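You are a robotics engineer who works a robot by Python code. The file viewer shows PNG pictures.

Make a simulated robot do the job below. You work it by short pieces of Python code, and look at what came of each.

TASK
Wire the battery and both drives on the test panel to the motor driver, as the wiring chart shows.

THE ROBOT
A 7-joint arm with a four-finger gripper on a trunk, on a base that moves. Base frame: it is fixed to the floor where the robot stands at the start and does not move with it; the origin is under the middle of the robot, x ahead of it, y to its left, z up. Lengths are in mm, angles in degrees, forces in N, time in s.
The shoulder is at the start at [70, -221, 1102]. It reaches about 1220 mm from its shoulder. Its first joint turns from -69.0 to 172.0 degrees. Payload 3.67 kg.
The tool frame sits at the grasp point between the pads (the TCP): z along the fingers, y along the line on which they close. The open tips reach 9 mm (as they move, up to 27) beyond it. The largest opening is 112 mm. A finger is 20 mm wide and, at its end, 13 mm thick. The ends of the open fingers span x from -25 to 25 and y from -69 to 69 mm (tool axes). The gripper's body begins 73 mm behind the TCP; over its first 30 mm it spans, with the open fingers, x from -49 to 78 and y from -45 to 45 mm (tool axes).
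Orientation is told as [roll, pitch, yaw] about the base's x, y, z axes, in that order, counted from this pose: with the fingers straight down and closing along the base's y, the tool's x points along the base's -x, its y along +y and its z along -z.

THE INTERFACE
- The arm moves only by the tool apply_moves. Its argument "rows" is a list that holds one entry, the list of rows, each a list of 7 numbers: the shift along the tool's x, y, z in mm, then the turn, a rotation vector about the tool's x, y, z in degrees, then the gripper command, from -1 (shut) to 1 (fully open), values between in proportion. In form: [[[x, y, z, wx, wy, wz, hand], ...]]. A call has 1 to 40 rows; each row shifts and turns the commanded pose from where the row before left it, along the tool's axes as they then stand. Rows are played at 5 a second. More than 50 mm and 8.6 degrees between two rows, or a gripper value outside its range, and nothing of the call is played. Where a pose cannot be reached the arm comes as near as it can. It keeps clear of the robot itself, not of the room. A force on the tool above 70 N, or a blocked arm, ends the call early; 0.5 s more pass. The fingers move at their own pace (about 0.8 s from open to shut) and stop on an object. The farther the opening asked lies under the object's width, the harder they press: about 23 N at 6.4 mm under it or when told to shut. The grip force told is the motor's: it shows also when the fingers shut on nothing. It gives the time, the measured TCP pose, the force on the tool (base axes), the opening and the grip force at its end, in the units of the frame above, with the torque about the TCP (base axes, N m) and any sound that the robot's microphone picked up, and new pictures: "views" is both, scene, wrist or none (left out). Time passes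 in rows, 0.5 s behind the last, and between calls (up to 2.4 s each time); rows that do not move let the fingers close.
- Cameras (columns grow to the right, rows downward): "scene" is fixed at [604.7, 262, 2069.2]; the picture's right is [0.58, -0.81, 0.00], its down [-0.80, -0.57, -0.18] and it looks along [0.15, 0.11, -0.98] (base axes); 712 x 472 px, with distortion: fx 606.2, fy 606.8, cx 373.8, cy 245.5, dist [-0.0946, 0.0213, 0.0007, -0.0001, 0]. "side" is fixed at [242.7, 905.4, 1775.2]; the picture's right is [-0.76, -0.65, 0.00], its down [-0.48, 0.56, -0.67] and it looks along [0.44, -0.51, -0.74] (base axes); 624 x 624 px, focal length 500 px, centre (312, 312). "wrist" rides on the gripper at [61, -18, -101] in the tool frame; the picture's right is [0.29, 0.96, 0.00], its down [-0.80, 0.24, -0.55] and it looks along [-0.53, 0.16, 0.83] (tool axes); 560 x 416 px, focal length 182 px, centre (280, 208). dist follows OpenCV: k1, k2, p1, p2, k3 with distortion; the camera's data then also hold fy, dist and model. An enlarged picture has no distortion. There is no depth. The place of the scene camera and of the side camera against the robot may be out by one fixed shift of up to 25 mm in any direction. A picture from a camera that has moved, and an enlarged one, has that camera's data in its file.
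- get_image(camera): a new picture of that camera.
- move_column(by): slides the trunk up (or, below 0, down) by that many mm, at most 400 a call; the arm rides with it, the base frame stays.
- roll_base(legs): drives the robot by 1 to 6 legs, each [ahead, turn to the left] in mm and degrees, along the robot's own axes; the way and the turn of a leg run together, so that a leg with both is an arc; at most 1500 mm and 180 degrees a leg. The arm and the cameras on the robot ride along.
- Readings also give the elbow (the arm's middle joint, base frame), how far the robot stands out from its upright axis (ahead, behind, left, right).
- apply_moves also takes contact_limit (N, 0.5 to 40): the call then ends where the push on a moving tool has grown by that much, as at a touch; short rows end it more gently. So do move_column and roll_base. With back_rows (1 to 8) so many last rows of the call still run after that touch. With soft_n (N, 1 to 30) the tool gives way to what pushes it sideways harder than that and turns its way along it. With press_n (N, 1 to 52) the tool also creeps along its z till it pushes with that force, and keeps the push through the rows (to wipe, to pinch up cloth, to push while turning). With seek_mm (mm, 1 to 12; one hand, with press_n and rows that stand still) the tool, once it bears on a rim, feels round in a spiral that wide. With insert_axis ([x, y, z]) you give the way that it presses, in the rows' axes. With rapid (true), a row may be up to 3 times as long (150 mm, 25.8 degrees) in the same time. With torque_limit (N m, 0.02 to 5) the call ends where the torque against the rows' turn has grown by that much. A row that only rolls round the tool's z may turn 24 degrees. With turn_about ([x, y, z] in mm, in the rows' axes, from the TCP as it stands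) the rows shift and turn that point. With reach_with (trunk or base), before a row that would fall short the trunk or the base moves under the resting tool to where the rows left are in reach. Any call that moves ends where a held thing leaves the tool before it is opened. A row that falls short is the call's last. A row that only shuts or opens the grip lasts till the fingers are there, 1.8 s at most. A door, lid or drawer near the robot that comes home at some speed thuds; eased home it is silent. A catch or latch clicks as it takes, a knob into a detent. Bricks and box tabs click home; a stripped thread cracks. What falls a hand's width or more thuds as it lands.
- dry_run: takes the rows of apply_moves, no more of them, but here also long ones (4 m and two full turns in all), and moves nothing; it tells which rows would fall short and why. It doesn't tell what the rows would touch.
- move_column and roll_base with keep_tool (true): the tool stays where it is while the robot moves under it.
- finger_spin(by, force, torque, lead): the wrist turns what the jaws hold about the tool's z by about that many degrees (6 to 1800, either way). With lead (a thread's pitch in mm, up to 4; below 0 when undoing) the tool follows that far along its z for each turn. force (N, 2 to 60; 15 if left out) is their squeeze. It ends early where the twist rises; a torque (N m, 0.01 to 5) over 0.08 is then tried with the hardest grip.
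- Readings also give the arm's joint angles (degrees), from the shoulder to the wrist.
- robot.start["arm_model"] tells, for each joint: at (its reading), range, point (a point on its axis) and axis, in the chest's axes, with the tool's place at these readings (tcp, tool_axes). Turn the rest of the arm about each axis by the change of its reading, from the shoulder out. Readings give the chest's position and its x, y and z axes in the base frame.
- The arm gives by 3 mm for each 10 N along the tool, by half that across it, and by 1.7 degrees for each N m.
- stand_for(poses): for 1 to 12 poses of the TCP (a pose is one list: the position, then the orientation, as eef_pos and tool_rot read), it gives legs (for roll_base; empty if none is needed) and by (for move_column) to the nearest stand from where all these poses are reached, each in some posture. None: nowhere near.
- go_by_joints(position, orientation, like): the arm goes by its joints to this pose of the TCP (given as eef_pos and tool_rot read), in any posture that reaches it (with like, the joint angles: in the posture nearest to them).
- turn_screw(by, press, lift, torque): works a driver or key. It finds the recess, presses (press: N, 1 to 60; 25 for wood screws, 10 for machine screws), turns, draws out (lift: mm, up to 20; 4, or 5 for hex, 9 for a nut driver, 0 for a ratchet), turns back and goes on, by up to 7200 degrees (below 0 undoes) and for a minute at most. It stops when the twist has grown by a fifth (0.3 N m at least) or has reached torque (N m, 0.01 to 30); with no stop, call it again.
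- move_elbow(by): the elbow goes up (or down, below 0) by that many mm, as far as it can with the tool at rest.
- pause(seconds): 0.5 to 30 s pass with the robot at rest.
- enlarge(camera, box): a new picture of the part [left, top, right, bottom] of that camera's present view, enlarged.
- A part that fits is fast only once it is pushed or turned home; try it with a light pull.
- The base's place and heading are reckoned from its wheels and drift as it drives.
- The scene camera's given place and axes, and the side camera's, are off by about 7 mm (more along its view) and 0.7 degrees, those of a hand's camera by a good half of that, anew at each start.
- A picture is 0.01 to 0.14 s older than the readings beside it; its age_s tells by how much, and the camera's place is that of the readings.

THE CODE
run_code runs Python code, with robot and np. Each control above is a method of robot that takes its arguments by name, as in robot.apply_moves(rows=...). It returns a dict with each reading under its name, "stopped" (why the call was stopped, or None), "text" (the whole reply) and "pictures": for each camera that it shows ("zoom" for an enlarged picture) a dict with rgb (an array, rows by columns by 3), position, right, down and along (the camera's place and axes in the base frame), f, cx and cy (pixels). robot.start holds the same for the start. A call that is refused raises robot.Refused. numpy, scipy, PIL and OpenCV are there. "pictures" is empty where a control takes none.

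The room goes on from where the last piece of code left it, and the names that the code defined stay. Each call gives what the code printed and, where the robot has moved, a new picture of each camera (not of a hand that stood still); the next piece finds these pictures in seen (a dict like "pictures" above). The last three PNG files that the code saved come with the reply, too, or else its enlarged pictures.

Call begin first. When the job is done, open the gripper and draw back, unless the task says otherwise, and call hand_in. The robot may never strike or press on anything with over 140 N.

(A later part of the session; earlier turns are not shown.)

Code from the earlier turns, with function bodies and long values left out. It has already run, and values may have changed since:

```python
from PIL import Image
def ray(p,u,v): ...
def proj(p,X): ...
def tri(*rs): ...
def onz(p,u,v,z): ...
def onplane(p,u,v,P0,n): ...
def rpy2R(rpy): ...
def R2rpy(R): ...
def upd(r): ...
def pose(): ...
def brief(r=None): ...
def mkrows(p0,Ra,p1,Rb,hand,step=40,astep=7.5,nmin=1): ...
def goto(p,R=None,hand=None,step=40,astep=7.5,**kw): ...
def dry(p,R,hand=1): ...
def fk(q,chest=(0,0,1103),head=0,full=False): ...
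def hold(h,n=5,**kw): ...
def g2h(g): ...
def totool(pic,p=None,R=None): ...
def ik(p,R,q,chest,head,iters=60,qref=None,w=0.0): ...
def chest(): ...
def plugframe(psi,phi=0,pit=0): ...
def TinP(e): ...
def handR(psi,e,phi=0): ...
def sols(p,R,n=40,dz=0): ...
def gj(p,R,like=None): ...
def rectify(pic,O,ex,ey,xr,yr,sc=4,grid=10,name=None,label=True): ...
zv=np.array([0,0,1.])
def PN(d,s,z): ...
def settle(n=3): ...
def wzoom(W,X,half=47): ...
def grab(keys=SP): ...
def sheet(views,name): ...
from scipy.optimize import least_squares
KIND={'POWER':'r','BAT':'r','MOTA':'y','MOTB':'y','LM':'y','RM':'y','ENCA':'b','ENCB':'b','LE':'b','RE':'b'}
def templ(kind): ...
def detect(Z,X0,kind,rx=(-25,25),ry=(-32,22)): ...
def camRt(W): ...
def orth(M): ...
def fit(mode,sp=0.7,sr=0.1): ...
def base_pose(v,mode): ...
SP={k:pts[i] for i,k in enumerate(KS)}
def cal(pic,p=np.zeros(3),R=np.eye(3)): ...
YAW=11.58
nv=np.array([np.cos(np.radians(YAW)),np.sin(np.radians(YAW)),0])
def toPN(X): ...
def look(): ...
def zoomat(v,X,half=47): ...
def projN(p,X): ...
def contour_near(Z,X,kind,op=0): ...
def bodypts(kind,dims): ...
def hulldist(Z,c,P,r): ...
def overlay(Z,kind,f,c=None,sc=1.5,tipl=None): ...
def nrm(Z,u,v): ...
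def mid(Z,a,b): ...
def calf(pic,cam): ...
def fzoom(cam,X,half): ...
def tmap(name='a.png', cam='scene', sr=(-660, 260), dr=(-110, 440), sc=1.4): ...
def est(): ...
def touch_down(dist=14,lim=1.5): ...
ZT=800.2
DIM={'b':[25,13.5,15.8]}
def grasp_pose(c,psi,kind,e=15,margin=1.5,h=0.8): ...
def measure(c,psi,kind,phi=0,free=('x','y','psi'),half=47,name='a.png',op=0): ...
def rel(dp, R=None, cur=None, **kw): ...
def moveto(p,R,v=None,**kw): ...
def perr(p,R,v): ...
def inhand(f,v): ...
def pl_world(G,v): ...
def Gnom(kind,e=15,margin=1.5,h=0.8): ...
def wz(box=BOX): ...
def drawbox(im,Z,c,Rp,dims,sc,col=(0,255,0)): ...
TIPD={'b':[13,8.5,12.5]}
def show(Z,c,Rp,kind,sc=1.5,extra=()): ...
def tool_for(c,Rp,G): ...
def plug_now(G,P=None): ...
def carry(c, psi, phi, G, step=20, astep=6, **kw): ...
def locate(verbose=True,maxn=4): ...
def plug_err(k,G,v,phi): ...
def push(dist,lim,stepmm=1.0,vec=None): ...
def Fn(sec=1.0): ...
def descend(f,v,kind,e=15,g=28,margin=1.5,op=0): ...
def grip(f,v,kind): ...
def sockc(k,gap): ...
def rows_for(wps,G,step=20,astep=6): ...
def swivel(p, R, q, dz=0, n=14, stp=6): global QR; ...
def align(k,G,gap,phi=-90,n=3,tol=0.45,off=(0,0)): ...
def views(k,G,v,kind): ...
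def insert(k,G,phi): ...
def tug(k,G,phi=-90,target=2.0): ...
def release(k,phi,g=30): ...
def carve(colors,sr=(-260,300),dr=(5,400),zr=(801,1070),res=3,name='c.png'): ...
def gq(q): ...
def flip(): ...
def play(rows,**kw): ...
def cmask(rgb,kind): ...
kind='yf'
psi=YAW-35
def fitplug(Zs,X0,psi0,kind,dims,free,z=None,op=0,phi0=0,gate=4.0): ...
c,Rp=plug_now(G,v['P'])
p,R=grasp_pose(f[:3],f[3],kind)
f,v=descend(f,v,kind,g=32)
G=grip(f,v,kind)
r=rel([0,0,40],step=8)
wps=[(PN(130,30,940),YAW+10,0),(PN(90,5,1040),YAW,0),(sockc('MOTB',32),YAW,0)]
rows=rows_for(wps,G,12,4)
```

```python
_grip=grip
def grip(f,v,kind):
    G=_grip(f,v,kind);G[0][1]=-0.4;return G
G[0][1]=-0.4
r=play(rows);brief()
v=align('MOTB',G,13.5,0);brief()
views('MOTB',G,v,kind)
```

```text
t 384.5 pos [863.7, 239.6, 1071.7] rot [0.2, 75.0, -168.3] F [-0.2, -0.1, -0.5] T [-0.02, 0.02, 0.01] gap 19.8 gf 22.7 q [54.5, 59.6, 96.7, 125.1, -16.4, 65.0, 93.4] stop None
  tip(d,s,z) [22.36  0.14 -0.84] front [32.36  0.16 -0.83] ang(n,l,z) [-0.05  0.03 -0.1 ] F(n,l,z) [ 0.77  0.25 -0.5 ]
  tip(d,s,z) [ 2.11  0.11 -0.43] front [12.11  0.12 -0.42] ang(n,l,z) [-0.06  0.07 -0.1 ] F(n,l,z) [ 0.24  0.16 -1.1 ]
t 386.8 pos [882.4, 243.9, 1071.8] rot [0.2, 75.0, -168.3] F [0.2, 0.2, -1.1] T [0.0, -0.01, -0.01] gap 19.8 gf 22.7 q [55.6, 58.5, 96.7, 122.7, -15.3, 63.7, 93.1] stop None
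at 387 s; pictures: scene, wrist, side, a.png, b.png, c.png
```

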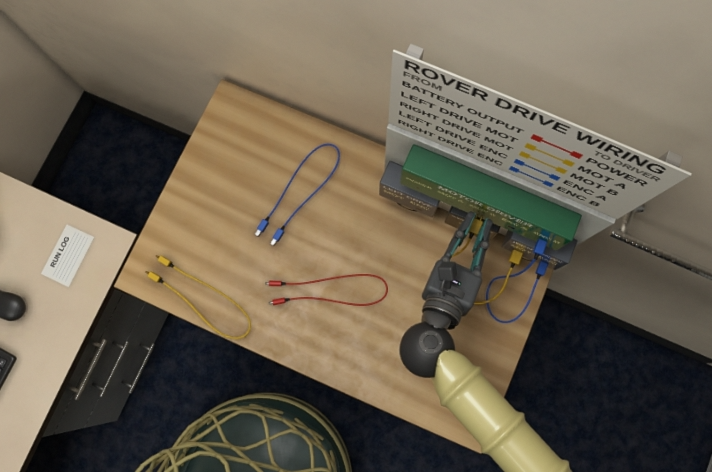

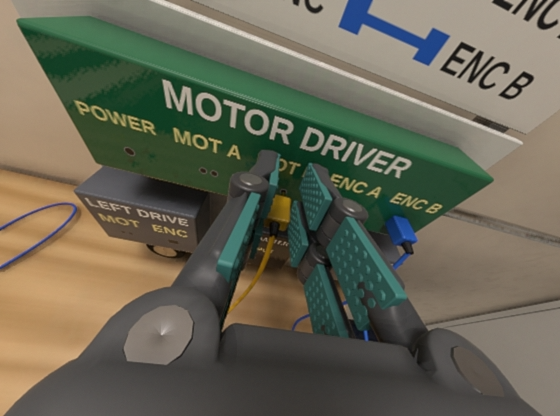

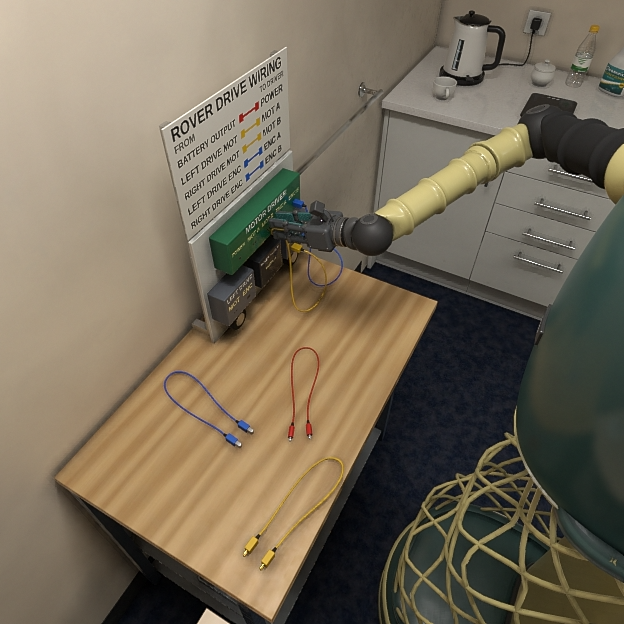

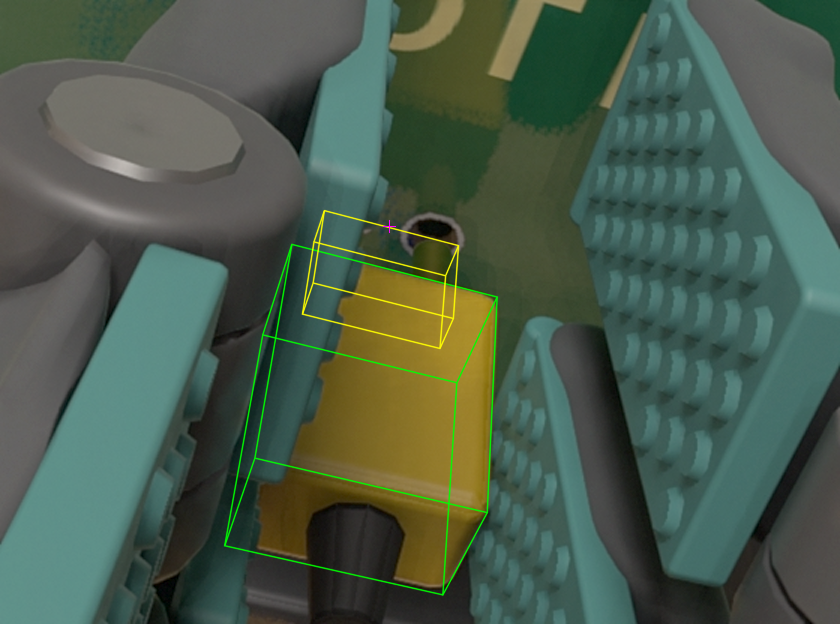

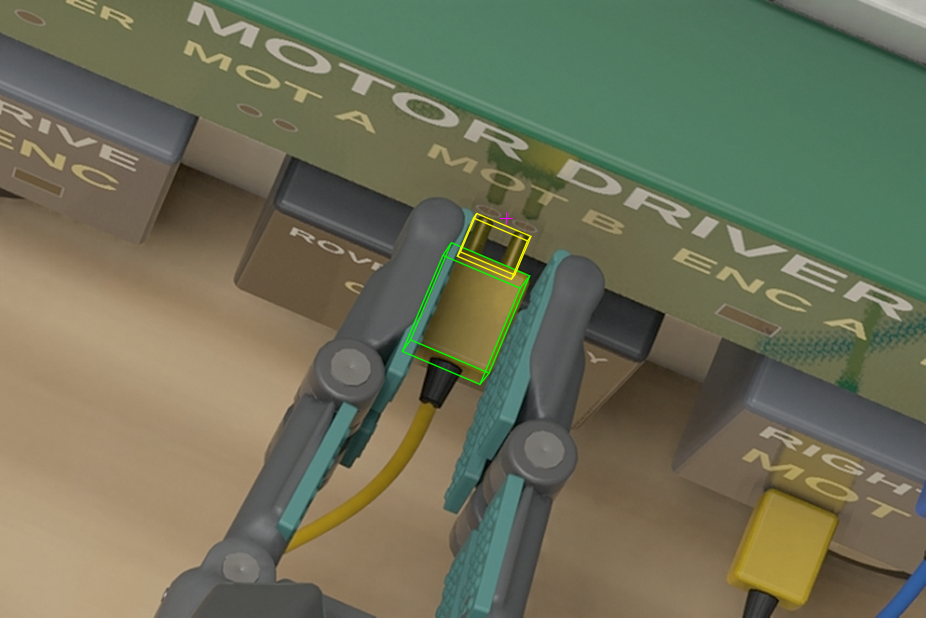

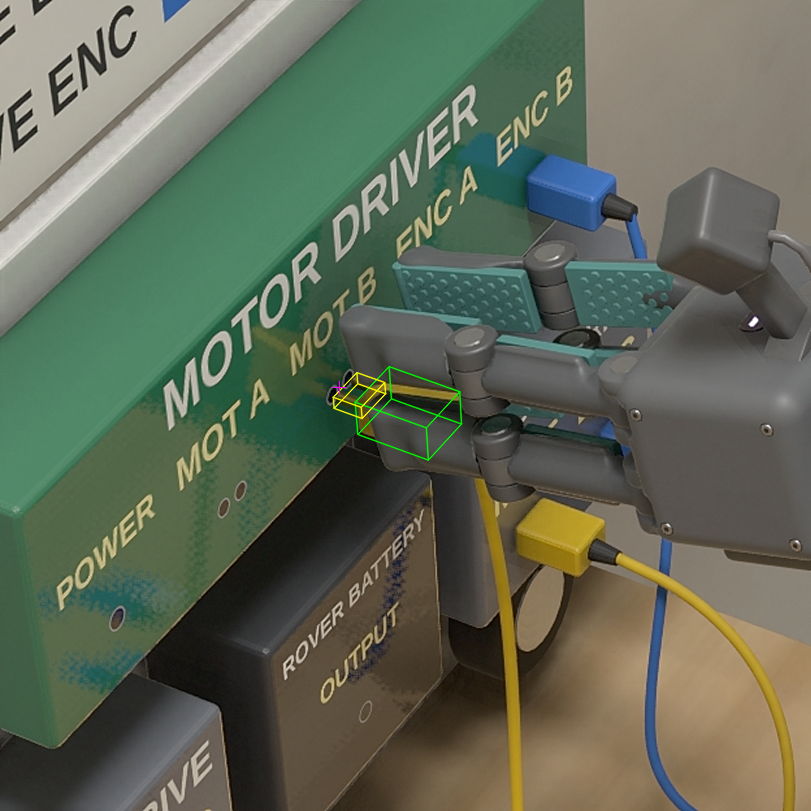

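```python
def insert(k,G,phi):
    tl=TIPD[KIND[k]][0]
    v=locate(False);e,_=plug_err(k,G,v,phi)
    r=push(e[0]+6,6);v=locate(False);e,_=plug_err(k,G,v,phi)
    if e[0]>-2.2: print('NOT IN');return False,v
    r=push(e[0]+tl+4.5,12);v=locate(False);e,_=plug_err(k,G,v,phi)
    return 'snap' in r['text'],v
ok,v=insert('MOTB',G,0);print(ok);brief()
views('MOTB',G,v,kind)
```

```text
tip(d,s,z) [ 2.21  0.08 -0.38] front [12.21  0.1  -0.37] ang(n,l,z) [-0.08  0.05 -0.1 ] F(n,l,z) [-0.96 -0.72 -0.6 ]
  F [-5.12 -0.07  0.4 ] T [-0.    0.08 -0.02] []
  tip(d,s,z) [-3.61  0.31 -0.36] front [ 6.39  0.32 -0.33] ang(n,l,z) [-0.04  0.16 -0.04] F(n,l,z) [-4.63 -0.68  0.1 ]
   >> heard: snap
  F [-14.54  -1.21   1.3 ] T [-0.02  0.29 -0.02] ['heard: snap']
  tip(d,s,z) [-9.93  0.33 -0.42] front [ 0.07  0.34 -0.33] ang(n,l,z) [-0.07  0.53 -0.1 ] F(n,l,z) [-14.44  -1.23   0.6 ]
True
t 392.6 pos [896.5, 245.8, 1070.8] rot [0.3, 74.6, -168.2] F [-13.9, -4.1, 0.6] T [-0.06, 0.26, -0.02] gap 19.8 gf 22.8 q [56.6, 57.8, 96.6, 121.1, -13.9, 62.8, 92.6] stop None
at 393 s; pictures: scene, wrist, side, a.png, b.png, c.png
```

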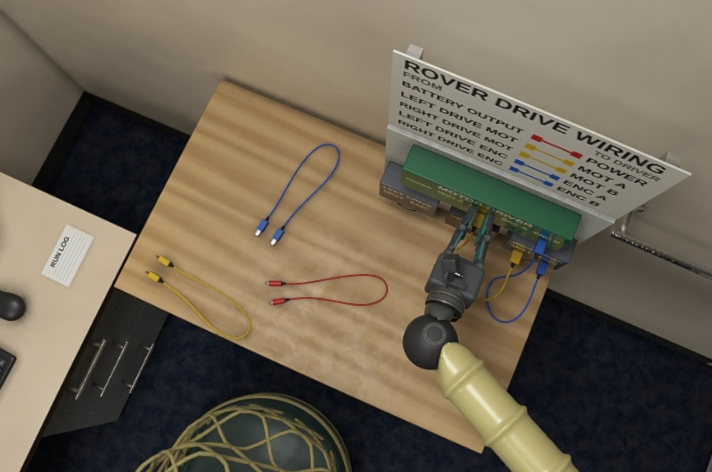

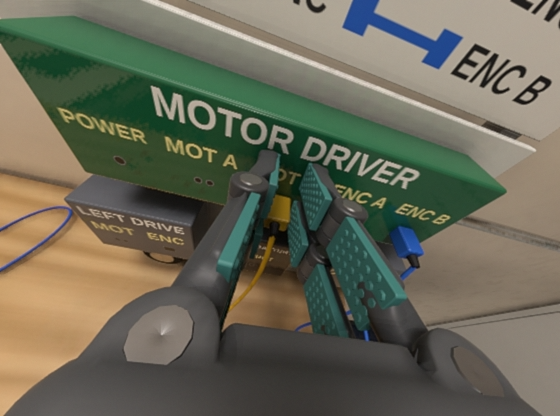

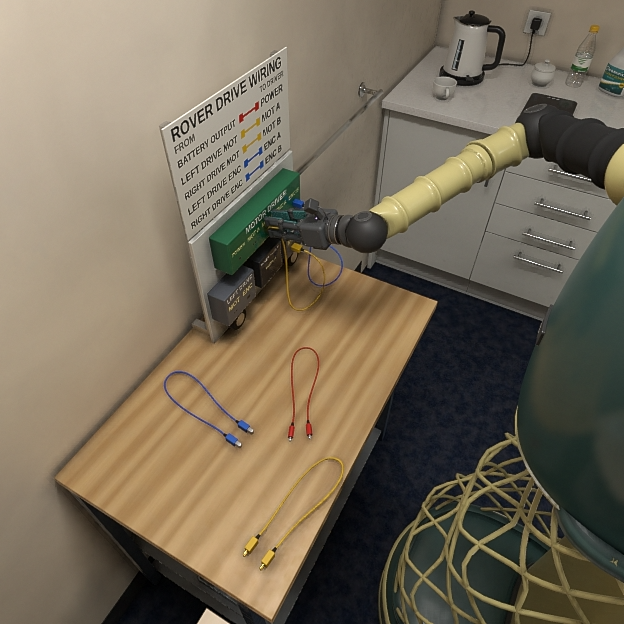

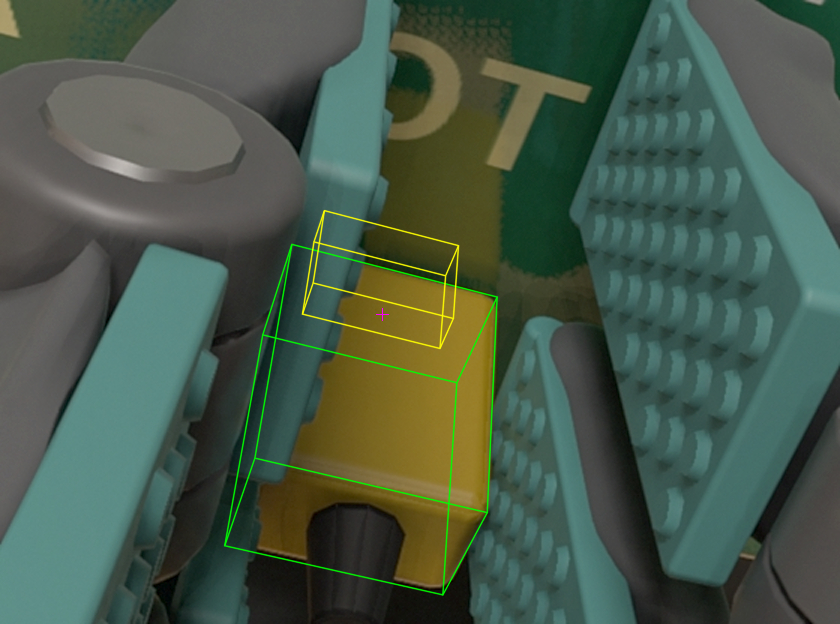

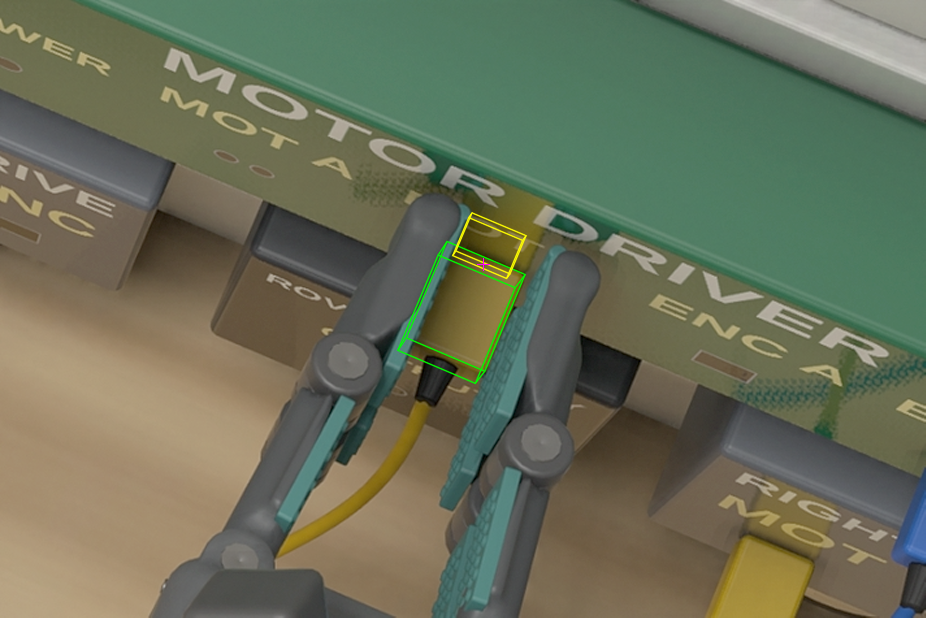

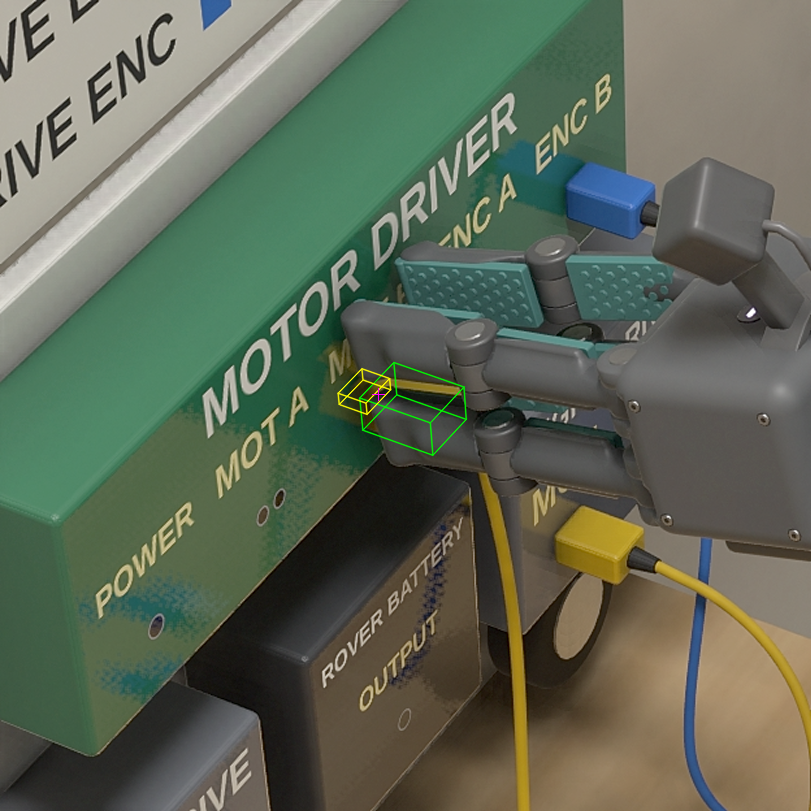

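```python
tug('MOTB',G,0);release('MOTB',0,33)
rel(-nv*70+zv*40,step=15,contact_limit=8);brief()
r=goto(PN(190,-250,1130),handR(YAW+5,20,0),step=30,astep=6);brief()
tmap('a.png')
Image.fromarray(fzoom('side',PN(80,-30,930),85)['rgb']).save('b.png')
Zs=fzoom('scene',SP['MOTB']-nv*15,60);Image.fromarray(show(Zs,sockc('MOTB',0),plugframe(YAW,-90),'y',1.2)).save('c.png')
for psi in (YAW+110,YAW+125):
    p,R=grasp_pose(PN(246,327,ZT+6),psi,'yf');print(psi)
    for m,q,el in sols(p,R,30)[:6]: print('  ',round(m),q.round(),toPN(el).round())
```

```text
F0 [-14.36  -0.83   0.3 ]
  F [-8.52 -1.22 -0.7 ]
  F [-4.14 -0.27  0.4 ]
  F [-0.62  1.96  1.2 ]
  F [-0.75  2.3   1.7 ]
  F [2.79 1.16 0.4 ]
  tip(d,s,z) [-9.99  0.3  -0.39] front [ 0.01  0.3  -0.41] ang(n,l,z) [ 0.02 -0.14  0.01] F(n,l,z) [2.12 0.89 0.8 ]
t 409.5 pos [789.4, 225.3, 1130.9] rot [-0.3, 75.1, -168.6] F [-0.1, -0.2, -0.6] T [0.01, 0.0, 0.01] gap 33.2 gf 0.0 q [55.8, 65.1, 97.2, 137.6, -13.5, 71.6, 91.1] stop None
t 412.4 pos [792.5, -28.1, 1131.4] rot [0.3, 69.8, -163.4] F [0.6, -0.1, -0.8] T [0.0, 0.0, -0.02] gap 33.2 gf 0.1 q [56.8, 96.9, 94.3, 131.5, -16.9, 30.9, 102.5] stop None
121.58
   55 [ 48.  35.  90.  89. -35. -47.  72.] [ 404. -256. 1098.]
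   55 [ 48.  35.  91.  89. -35. -47.  73.] [ 406. -256. 1096.]
   41 [ 83.  18.  34.  89.  38. -48.  21.] [ 245. -133. 1299.]
   41 [ 37.  34. 106.  89. -50. -54.  82.] [ 455. -247. 1042.]
   33 [ 87.  10.  23.  89.  53. -56.  12.] [ 225.  -67. 1334.]
   30 [ 88.   7.  19.  89.  59. -59.  10.] [ 220.  -39. 1345.]
136.58
   40 [ 79.  17.  41.  80.  15. -58.  36.] [ 247. -121. 1274.]
   36 [ 38.  27. 111.  80. -55. -73.  80.] [ 433. -197. 1027.]
   31 [ 35.  26. 116.  80. -60. -76.  82.] [ 449. -187. 1009.]
   11 [ 90. -12.  -1.  80.  65. -80.   8.] [ 228.  121. 1356.]
   6 [ 22.  16. 141.  80. -79. -91.  88.] [ 522. -113.  937.]
   3 [ 21.  15. 144.  80. -81. -94.  88.] [530. -99. 929.]
at 412 s; pictures: scene, wrist, side, a.png, b.png, c.png
```

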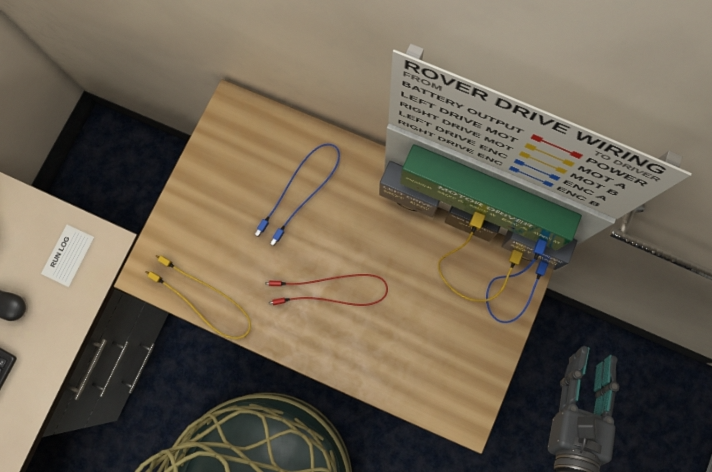

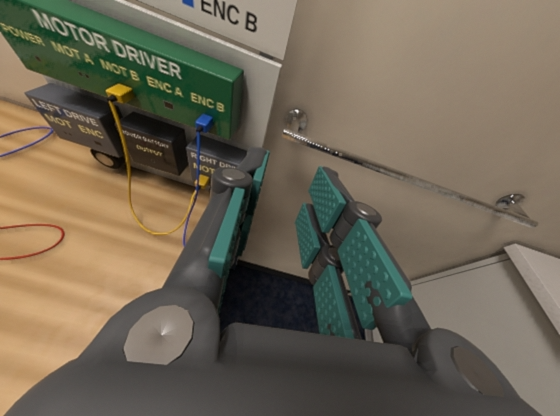

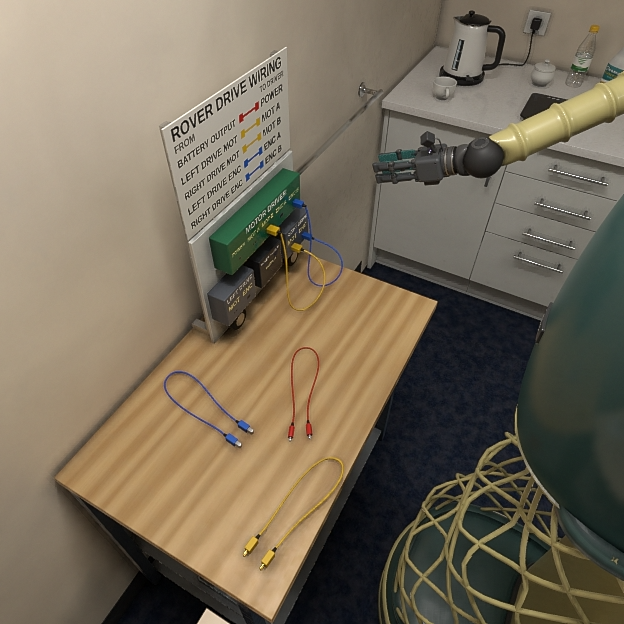

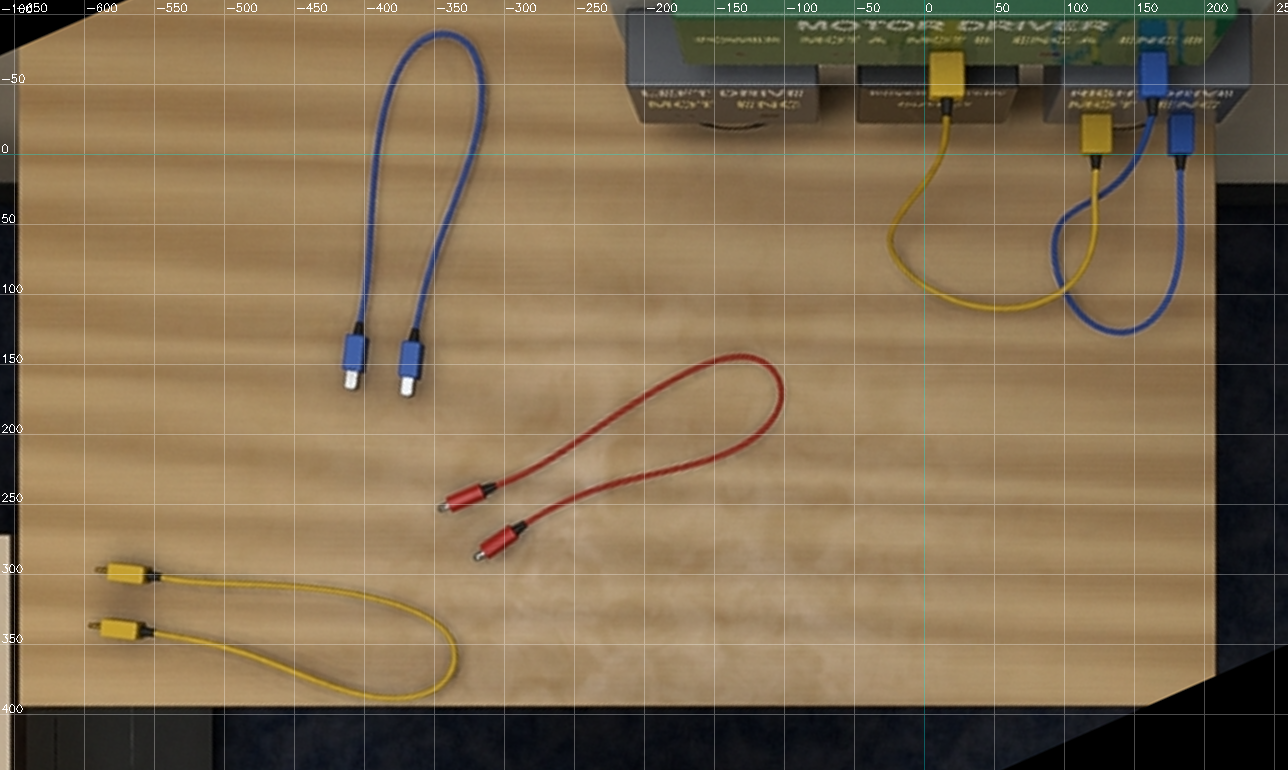

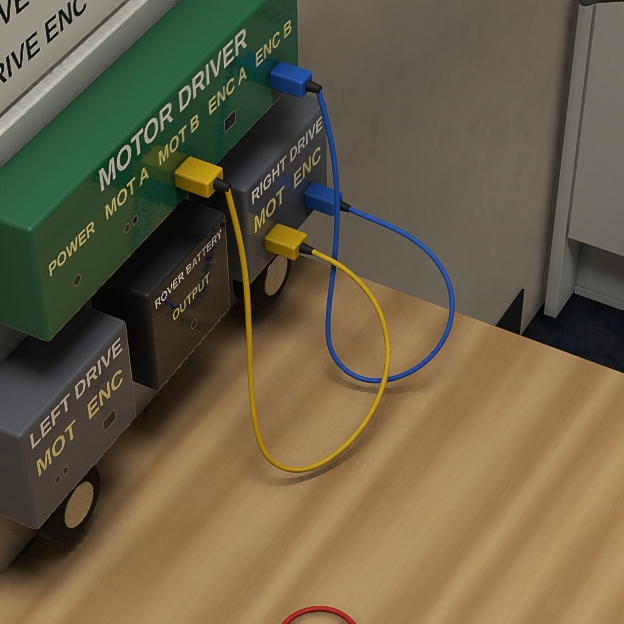

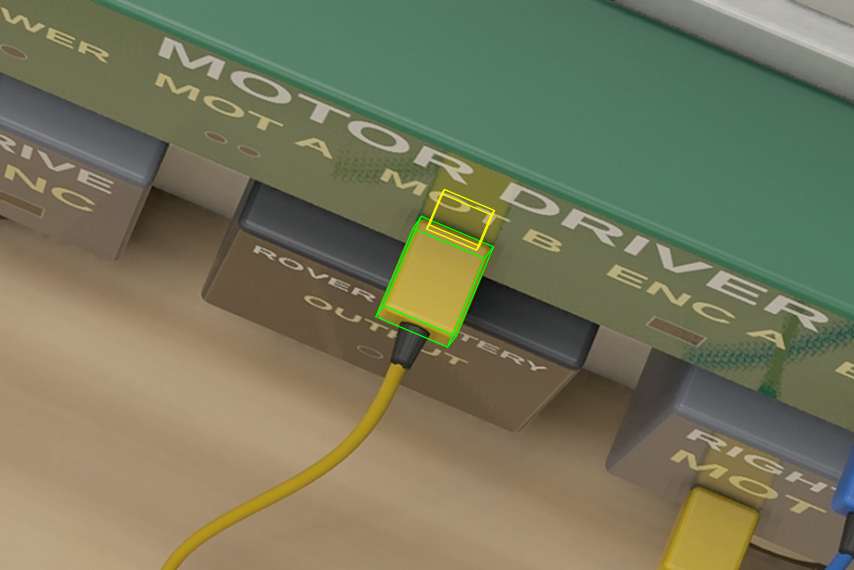

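```python
c=PN(245,326,ZT+6);psi=YAW+112
r=goto(PN(220,-50,1060),handR(YAW+35,20,0),hand=g2h(50),step=25,astep=5);brief()
r=goto(PN(230,150,1000),handR(YAW+75,20,0),step=20,astep=4);brief()
RV=[]
r=goto(c+[0,0,95]-plugframe(psi)[:,0]*40,handR(psi,25,0),step=20,astep=4);brief();print(toPN(r['elbow']))
v=look();v['Z']=zoomat(v,c);RV.append(v)
r=goto(c+[0,0,75]+plugframe(psi)@[-30,45,0],handR(psi-10,25,-35),step=20,astep=4);brief();print(toPN(r['elbow']))
v=look();v['Z']=zoomat(v,c);RV.append(v)
Zs=[v['Z'] for v in RV]
DIM['r']=[25,12,12];TIPD['r']=[9,5.5,5.5]
f,e=fitplug(Zs,c,psi,'r',DIM['r'],['x','y','z','psi','L','W']);print(f,e)
f[8]=f[7]
for i,Z in enumerate(Zs): Image.fromarray(overlay(Z,'r',f,contour_near(Z,c,'r'),2)).save('ab'[i]+'.png')
```

```text
t 415.4 pos [724.2, 157.5, 1059.6] rot [-0.1, 70.1, -133.7] F [-0.3, 0.5, -0.4] T [0.01, 0.0, 0.01] gap 49.8 gf 0.1 q [57.1, 85.1, 86.7, 133.0, -36.3, 17.8, 104.9] stop None
t 418.1 pos [671.2, 354.1, 999.8] rot [0.4, 70.2, -92.9] F [-0.5, -0.4, -0.5] T [0.03, 0.04, 0.03] gap 49.8 gf 0.0 q [55.4, 63.3, 89.5, 121.2, -41.8, -12.0, 96.9] stop None
t 420.5 pos [644.9, 490.6, 899.6] rot [-1.2, 64.7, -57.5] F [0.5, 0.1, 0.2] T [0.03, 0.03, 0.02] gap 49.8 gf 0.1 q [59.1, 39.0, 85.3, 98.3, -45.3, -44.1, 88.4] stop None
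[ 374.92 -286.5  1168.2 ]
t 424.0 pos [599.9, 474.2, 882.1] rot [59.4, 48.0, -15.0] F [0.0, -0.3, -0.2] T [0.01, -0.01, -0.02] gap 49.8 gf 0.0 q [43.8, 46.7, 92.8, 110.9, -56.4, -17.3, 61.3] stop None
[ 473.76 -339.95 1117.2 ]
[622.61 524.74 806.63 124.04   0.     0.    25.69  12.14  12.  ] 0.0871679478783346
at 425 s; pictures: scene, wrist, side, a.png, b.png
```

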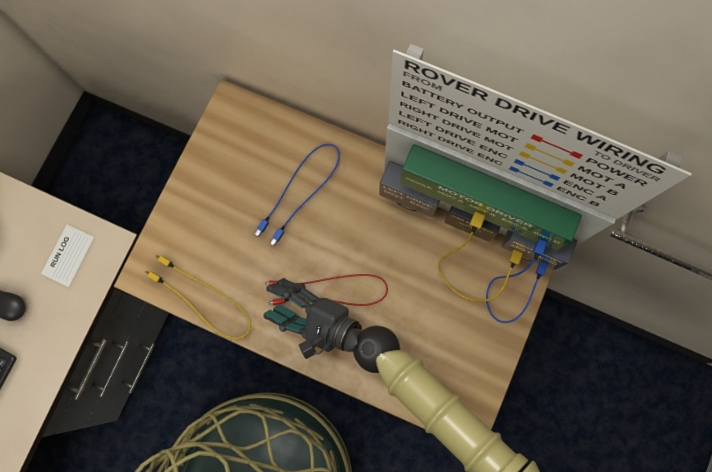

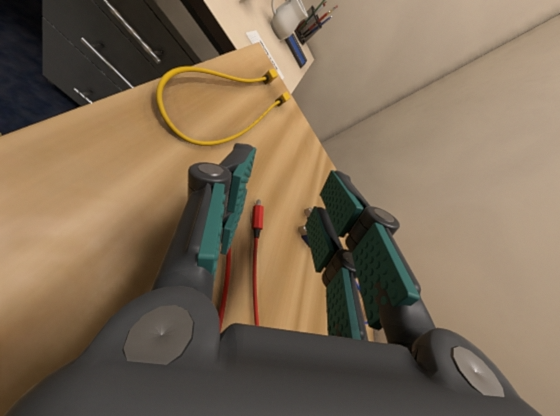

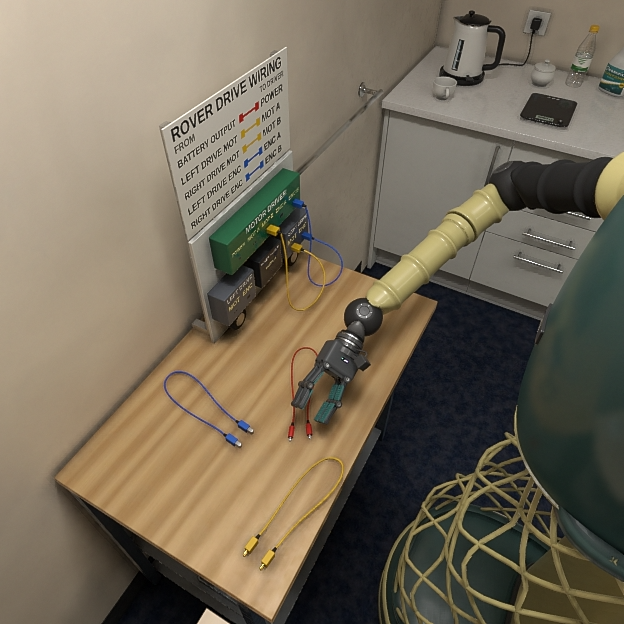

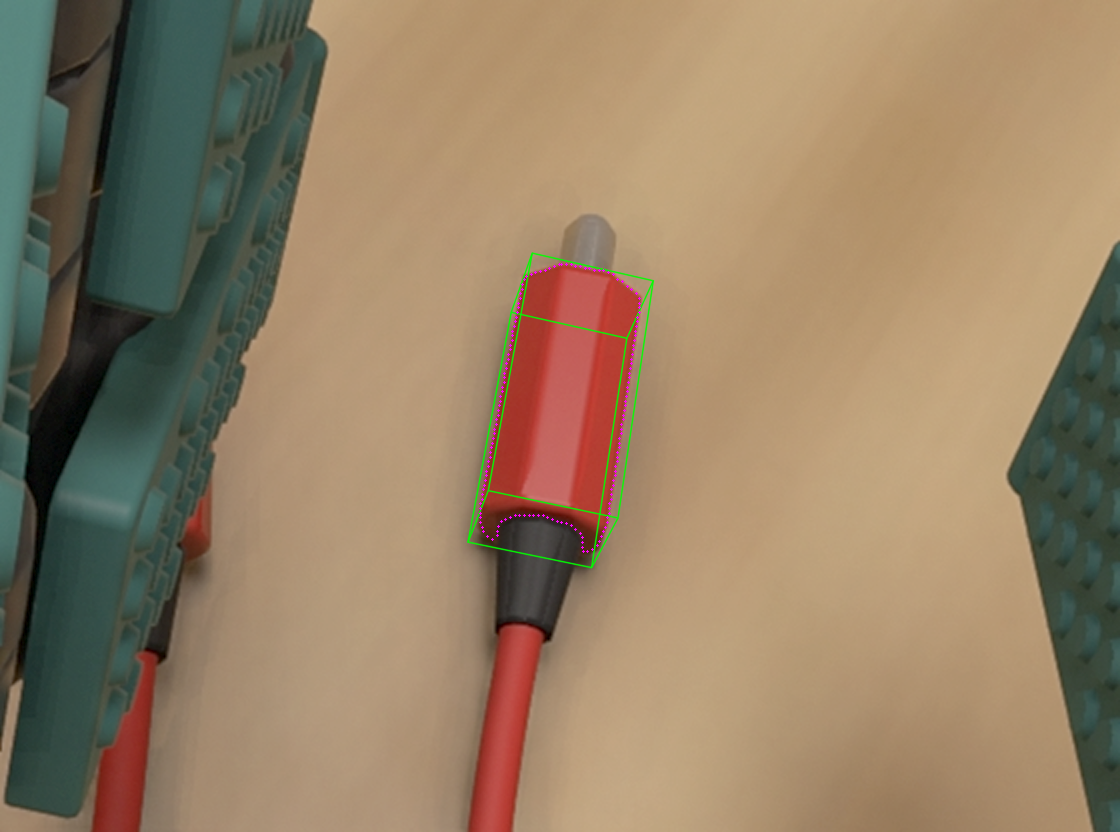

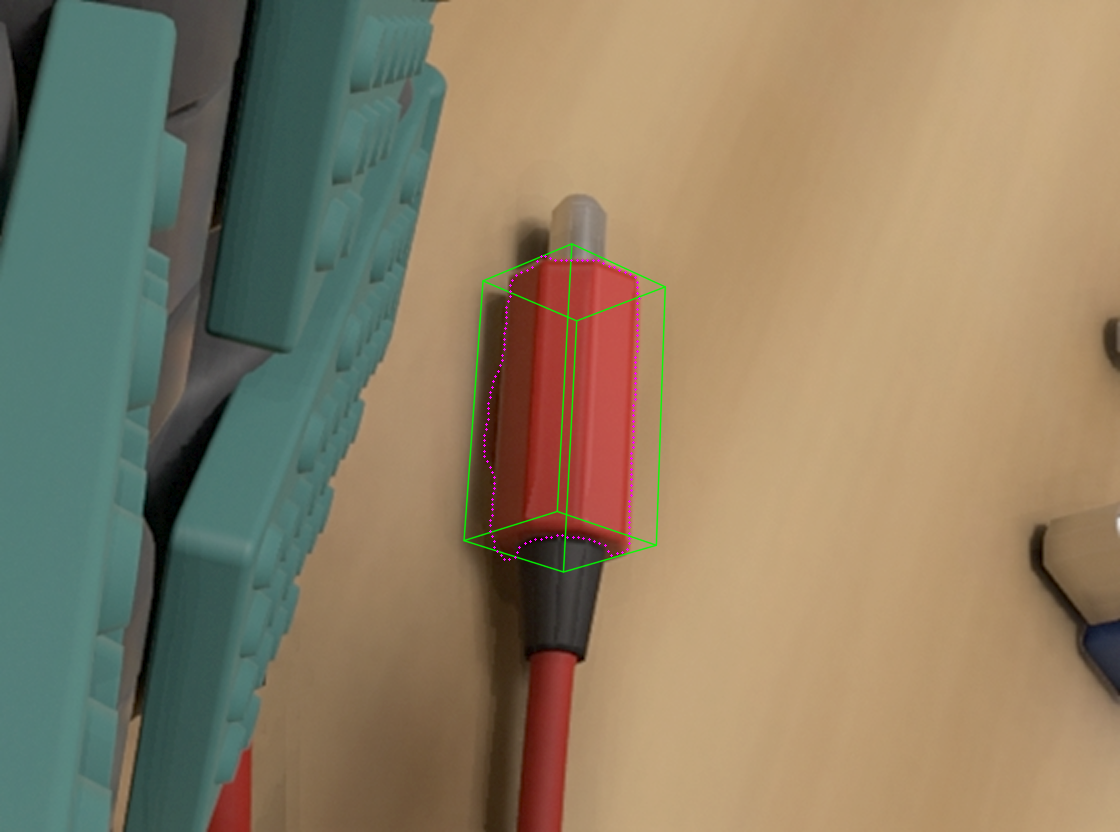

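```python
X,e=tri(ray(Zs[0],590/2,217/2),ray(Zs[1],580/2,198/2));print(plugframe(f[3]).T@(X-f[:3]),e)
DIM['r']=[25.3,12.1,12.1];kind='r';f[2]=ZT+6.0
p,R=grasp_pose(f[:3],f[3],kind)
r=goto(p+[0,0,60],R,hand=g2h(30),step=20,astep=4);brief()
r=goto(p+[0,0,22],R,step=12,astep=4);brief()
f,v=measure(f[:3],f[3],kind)
f,v=descend(f,v,kind,g=25)
```

```text
[21.68  0.53  0.77] [np.float64(0.13091042135278935), np.float64(0.13091042135289724)]
t 427.1 pos [634.9, 508.2, 892.8] rot [0.5, 75.0, -55.7] F [0.7, -0.3, -0.1] T [-0.02, 0.03, -0.02] gap 30.2 gf 0.1 q [51.4, 36.8, 91.9, 93.8, -37.5, -48.5, 78.6] stop None
t 428.6 pos [633.9, 505.9, 852.4] rot [-1.2, 75.0, -56.9] F [-0.5, 0.1, 0.4] T [-0.07, 0.01, -0.01] gap 30.2 gf 0.0 q [48.8, 35.1, 92.5, 89.6, -37.9, -50.6, 76.0] stop None
plug [622.17 524.84 806.2  123.97   0.     0.  ] err 0.11
plug [622.62 525.53 806.2  124.03   0.     0.  ] err 0.08
  err [-0.29  0.58 -4.2 ] [-0.22  0.09  0.22] [-0.6, 0.0, 0.2]
plug [622.6  524.82 806.2  124.04   0.     0.  ] err 0.07
  err [ 0.56 -0.46  0.48] [-0.18  0.06  0.22] [0.3, 0.3, -0.3]
  final err [ 0.56 -0.46  0.48] [-0.18  0.06  0.22]
at 432 s; pictures: scene, wrist, side, a.png
```

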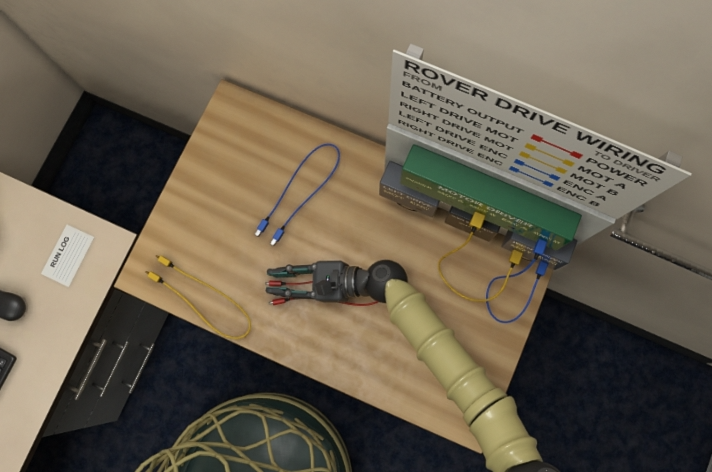

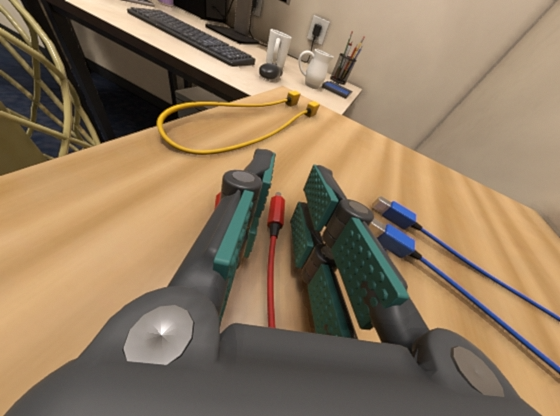

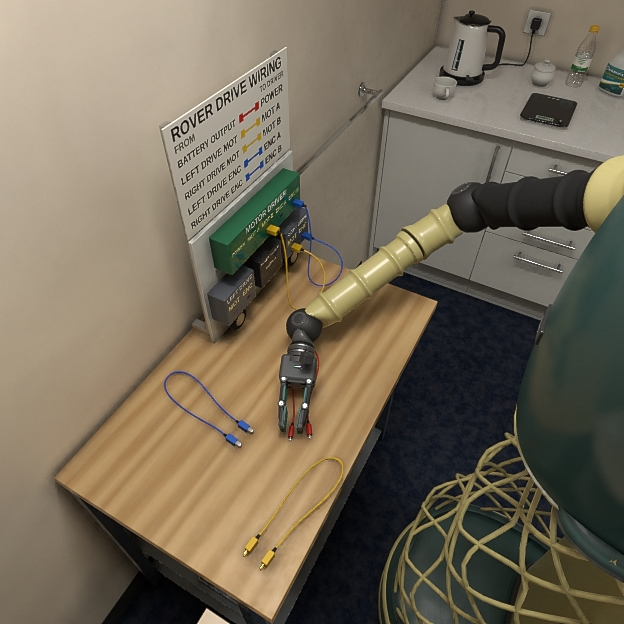

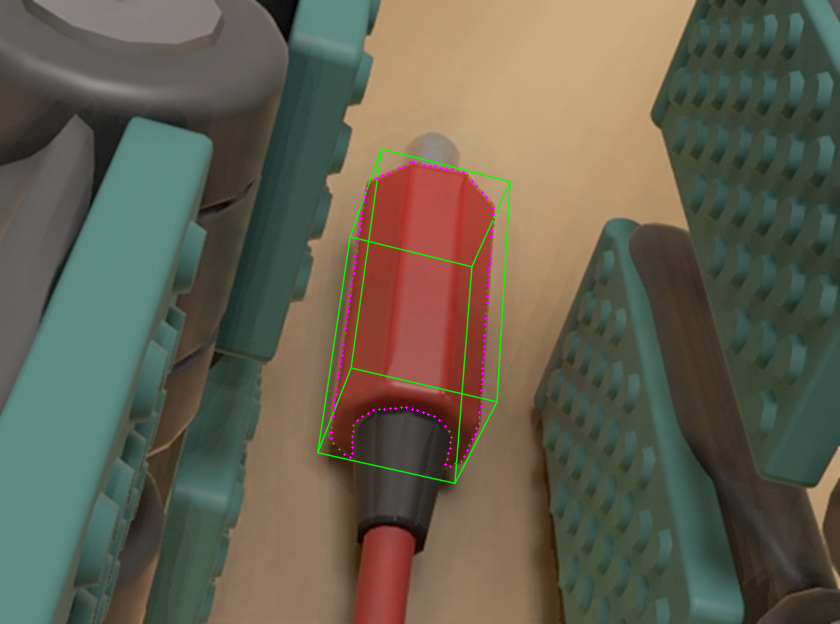

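```python
G=grip(f,v,kind);print(G[0])
r=rel([0,0,50],step=8);brief()
Image.fromarray(show(wz(),*G,kind,1.2)).save('a.png')
wps=[(PN(220,300,930),YAW+85,0),(PN(150,210,960),YAW+40,-20),(PN(110,150,950),YAW+10,-70)]
rows=rows_for(wps,G,12,4);print(len(rows),robot.dry_run(rows=[rows])['text'])
r=play(rows);brief()
Image.fromarray(show(wz(),*G,kind,1.2)).save('b.png')
```

```text
t 434.2 pos [634.3, 508.0, 831.9] rot [0.7, 74.6, -55.5] F [-0.9, -0.6, 0.8] T [0.02, -0.05, 0.0] gap 12.9 gf 22.7 q [47.9, 34.3, 91.9, 87.7, -37.7, -50.1, 73.9] stop None
[-19.28  -0.4   25.85]
t 436.0 pos [633.7, 507.5, 883.3] rot [0.7, 74.6, -55.5] F [-0.1, 0.3, -0.8] T [0.0, -0.03, 0.0] gap 12.9 gf 22.8 q [50.6, 36.6, 92.3, 93.4, -38.5, -48.6, 78.7] stop None
35 every row is in reach
t 443.5 pos [762.2, 393.1, 957.1] rot [84.3, 19.7, -84.1] F [0.6, -0.1, -0.3] T [0.04, 0.0, 0.0] gap 12.9 gf 22.4 q [61.0, 35.1, 68.7, 116.7, -33.3, 94.8, 40.1] stop None
at 443 s; pictures: scene, wrist, side, a.png, b.png
```

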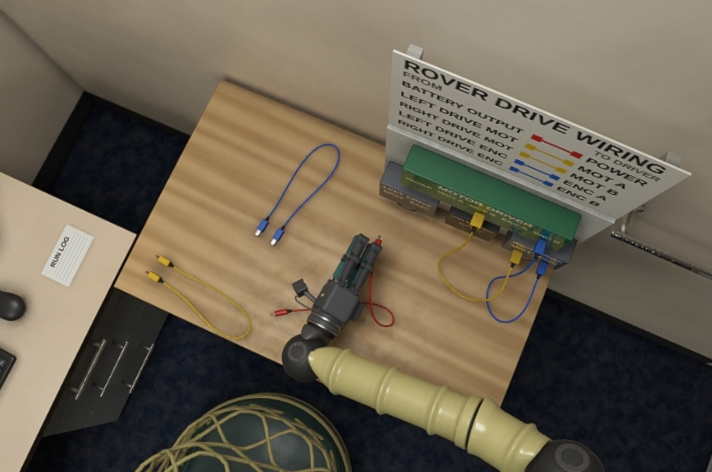

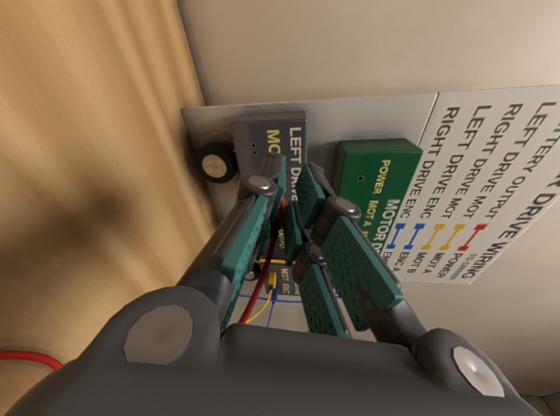

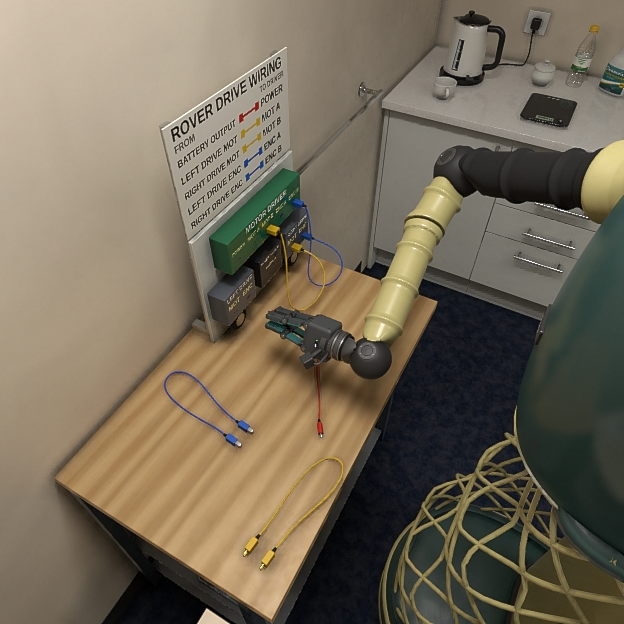

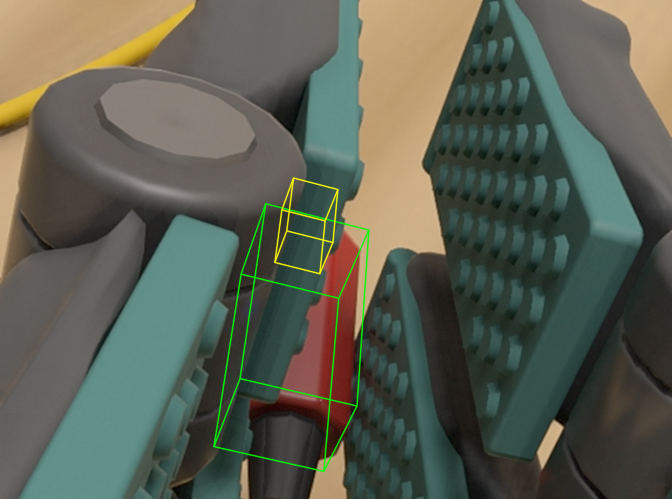

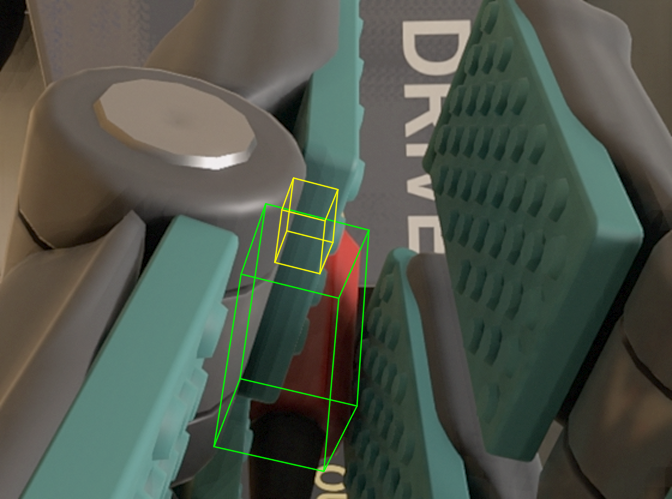

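```python
r=play(rows_for([(PN(36,70,910),YAW,-90)],G,10,4));brief()
v=locate();plug_err('BAT',G,v,-90)
Image.fromarray(fzoom('scene',PN(150,130,850),120)['rgb']).save('a.png')
r=play(rows_for([(PN(29,55,910),YAW,-90),(sockc('BAT',16.5),YAW,-90)],G,5,4),contact_limit=3.5);brief()
v=align('BAT',G,12.5,-90);brief()
views('BAT',G,v,kind)
```

```text
t 446.3 pos [855.5, 336.6, 911.2] rot [90.2, -0.3, -93.5] F [0.1, 0.7, 0.0] T [-0.01, 0.02, 0.0] gap 12.9 gf 22.6 q [62.6, 33.3, 65.8, 102.4, -31.3, 97.5, 29.9] stop None
  located by ['LM', 'POWER', 'MOTA'] corr [-0.29  0.1   0.5 ] cost 1.0
  tip(d,s,z) [13.6  70.32  1.28] front [22.6  70.34  1.27] ang(n,l,z) [-0.16 -0.07 -0.1 ] F(n,l,z) [ 0.51  1.02 -0.3 ]
t 450.4 pos [876.6, 267.7, 910.5] rot [90.0, -0.2, -93.4] F [0.0, 0.5, -0.9] T [-0.01, 0.01, 0.01] gap 12.9 gf 22.9 q [64.4, 39.4, 63.6, 103.3, -32.6, 93.4, 33.4] stop None
  tip(d,s,z) [ 6.79 -0.69  0.46] front [15.79 -0.67  0.45] ang(n,l,z) [-0.2  -0.07 -0.1 ] F(n,l,z) [-0.24 -0.67 -0.2 ]
  tip(d,s,z) [ 4.41  0.23 -0.51] front [13.41  0.24 -0.52] ang(n,l,z) [-0.16 -0.1  -0.05] F(n,l,z) [0.22 0.57 0.2 ]
  tip(d,s,z) [ 2.75 -0.08  0.47] front [11.75 -0.07  0.49] ang(n,l,z) [ 0.29  0.08 -0.09] F(n,l,z) [ 0.71  0.98 -0.3 ]
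  tip(d,s,z) [ 2.54 -0.28 -0.04] front [11.54 -0.31 -0.04] ang(n,l,z) [ 0.1  -0.02  0.22] F(n,l,z) [ 0.08 -0.12  0.2 ]
t 454.6 pos [880.0, 268.8, 910.2] rot [90.0, 0.1, -93.0] F [0.1, -0.1, 0.2] T [0.0, -0.02, -0.01] gap 12.9 gf 23.0 q [63.8, 39.5, 64.5, 102.8, -32.8, 92.5, 33.4] stop None
at 455 s; pictures: scene, wrist, side, a.png, b.png, c.png
```

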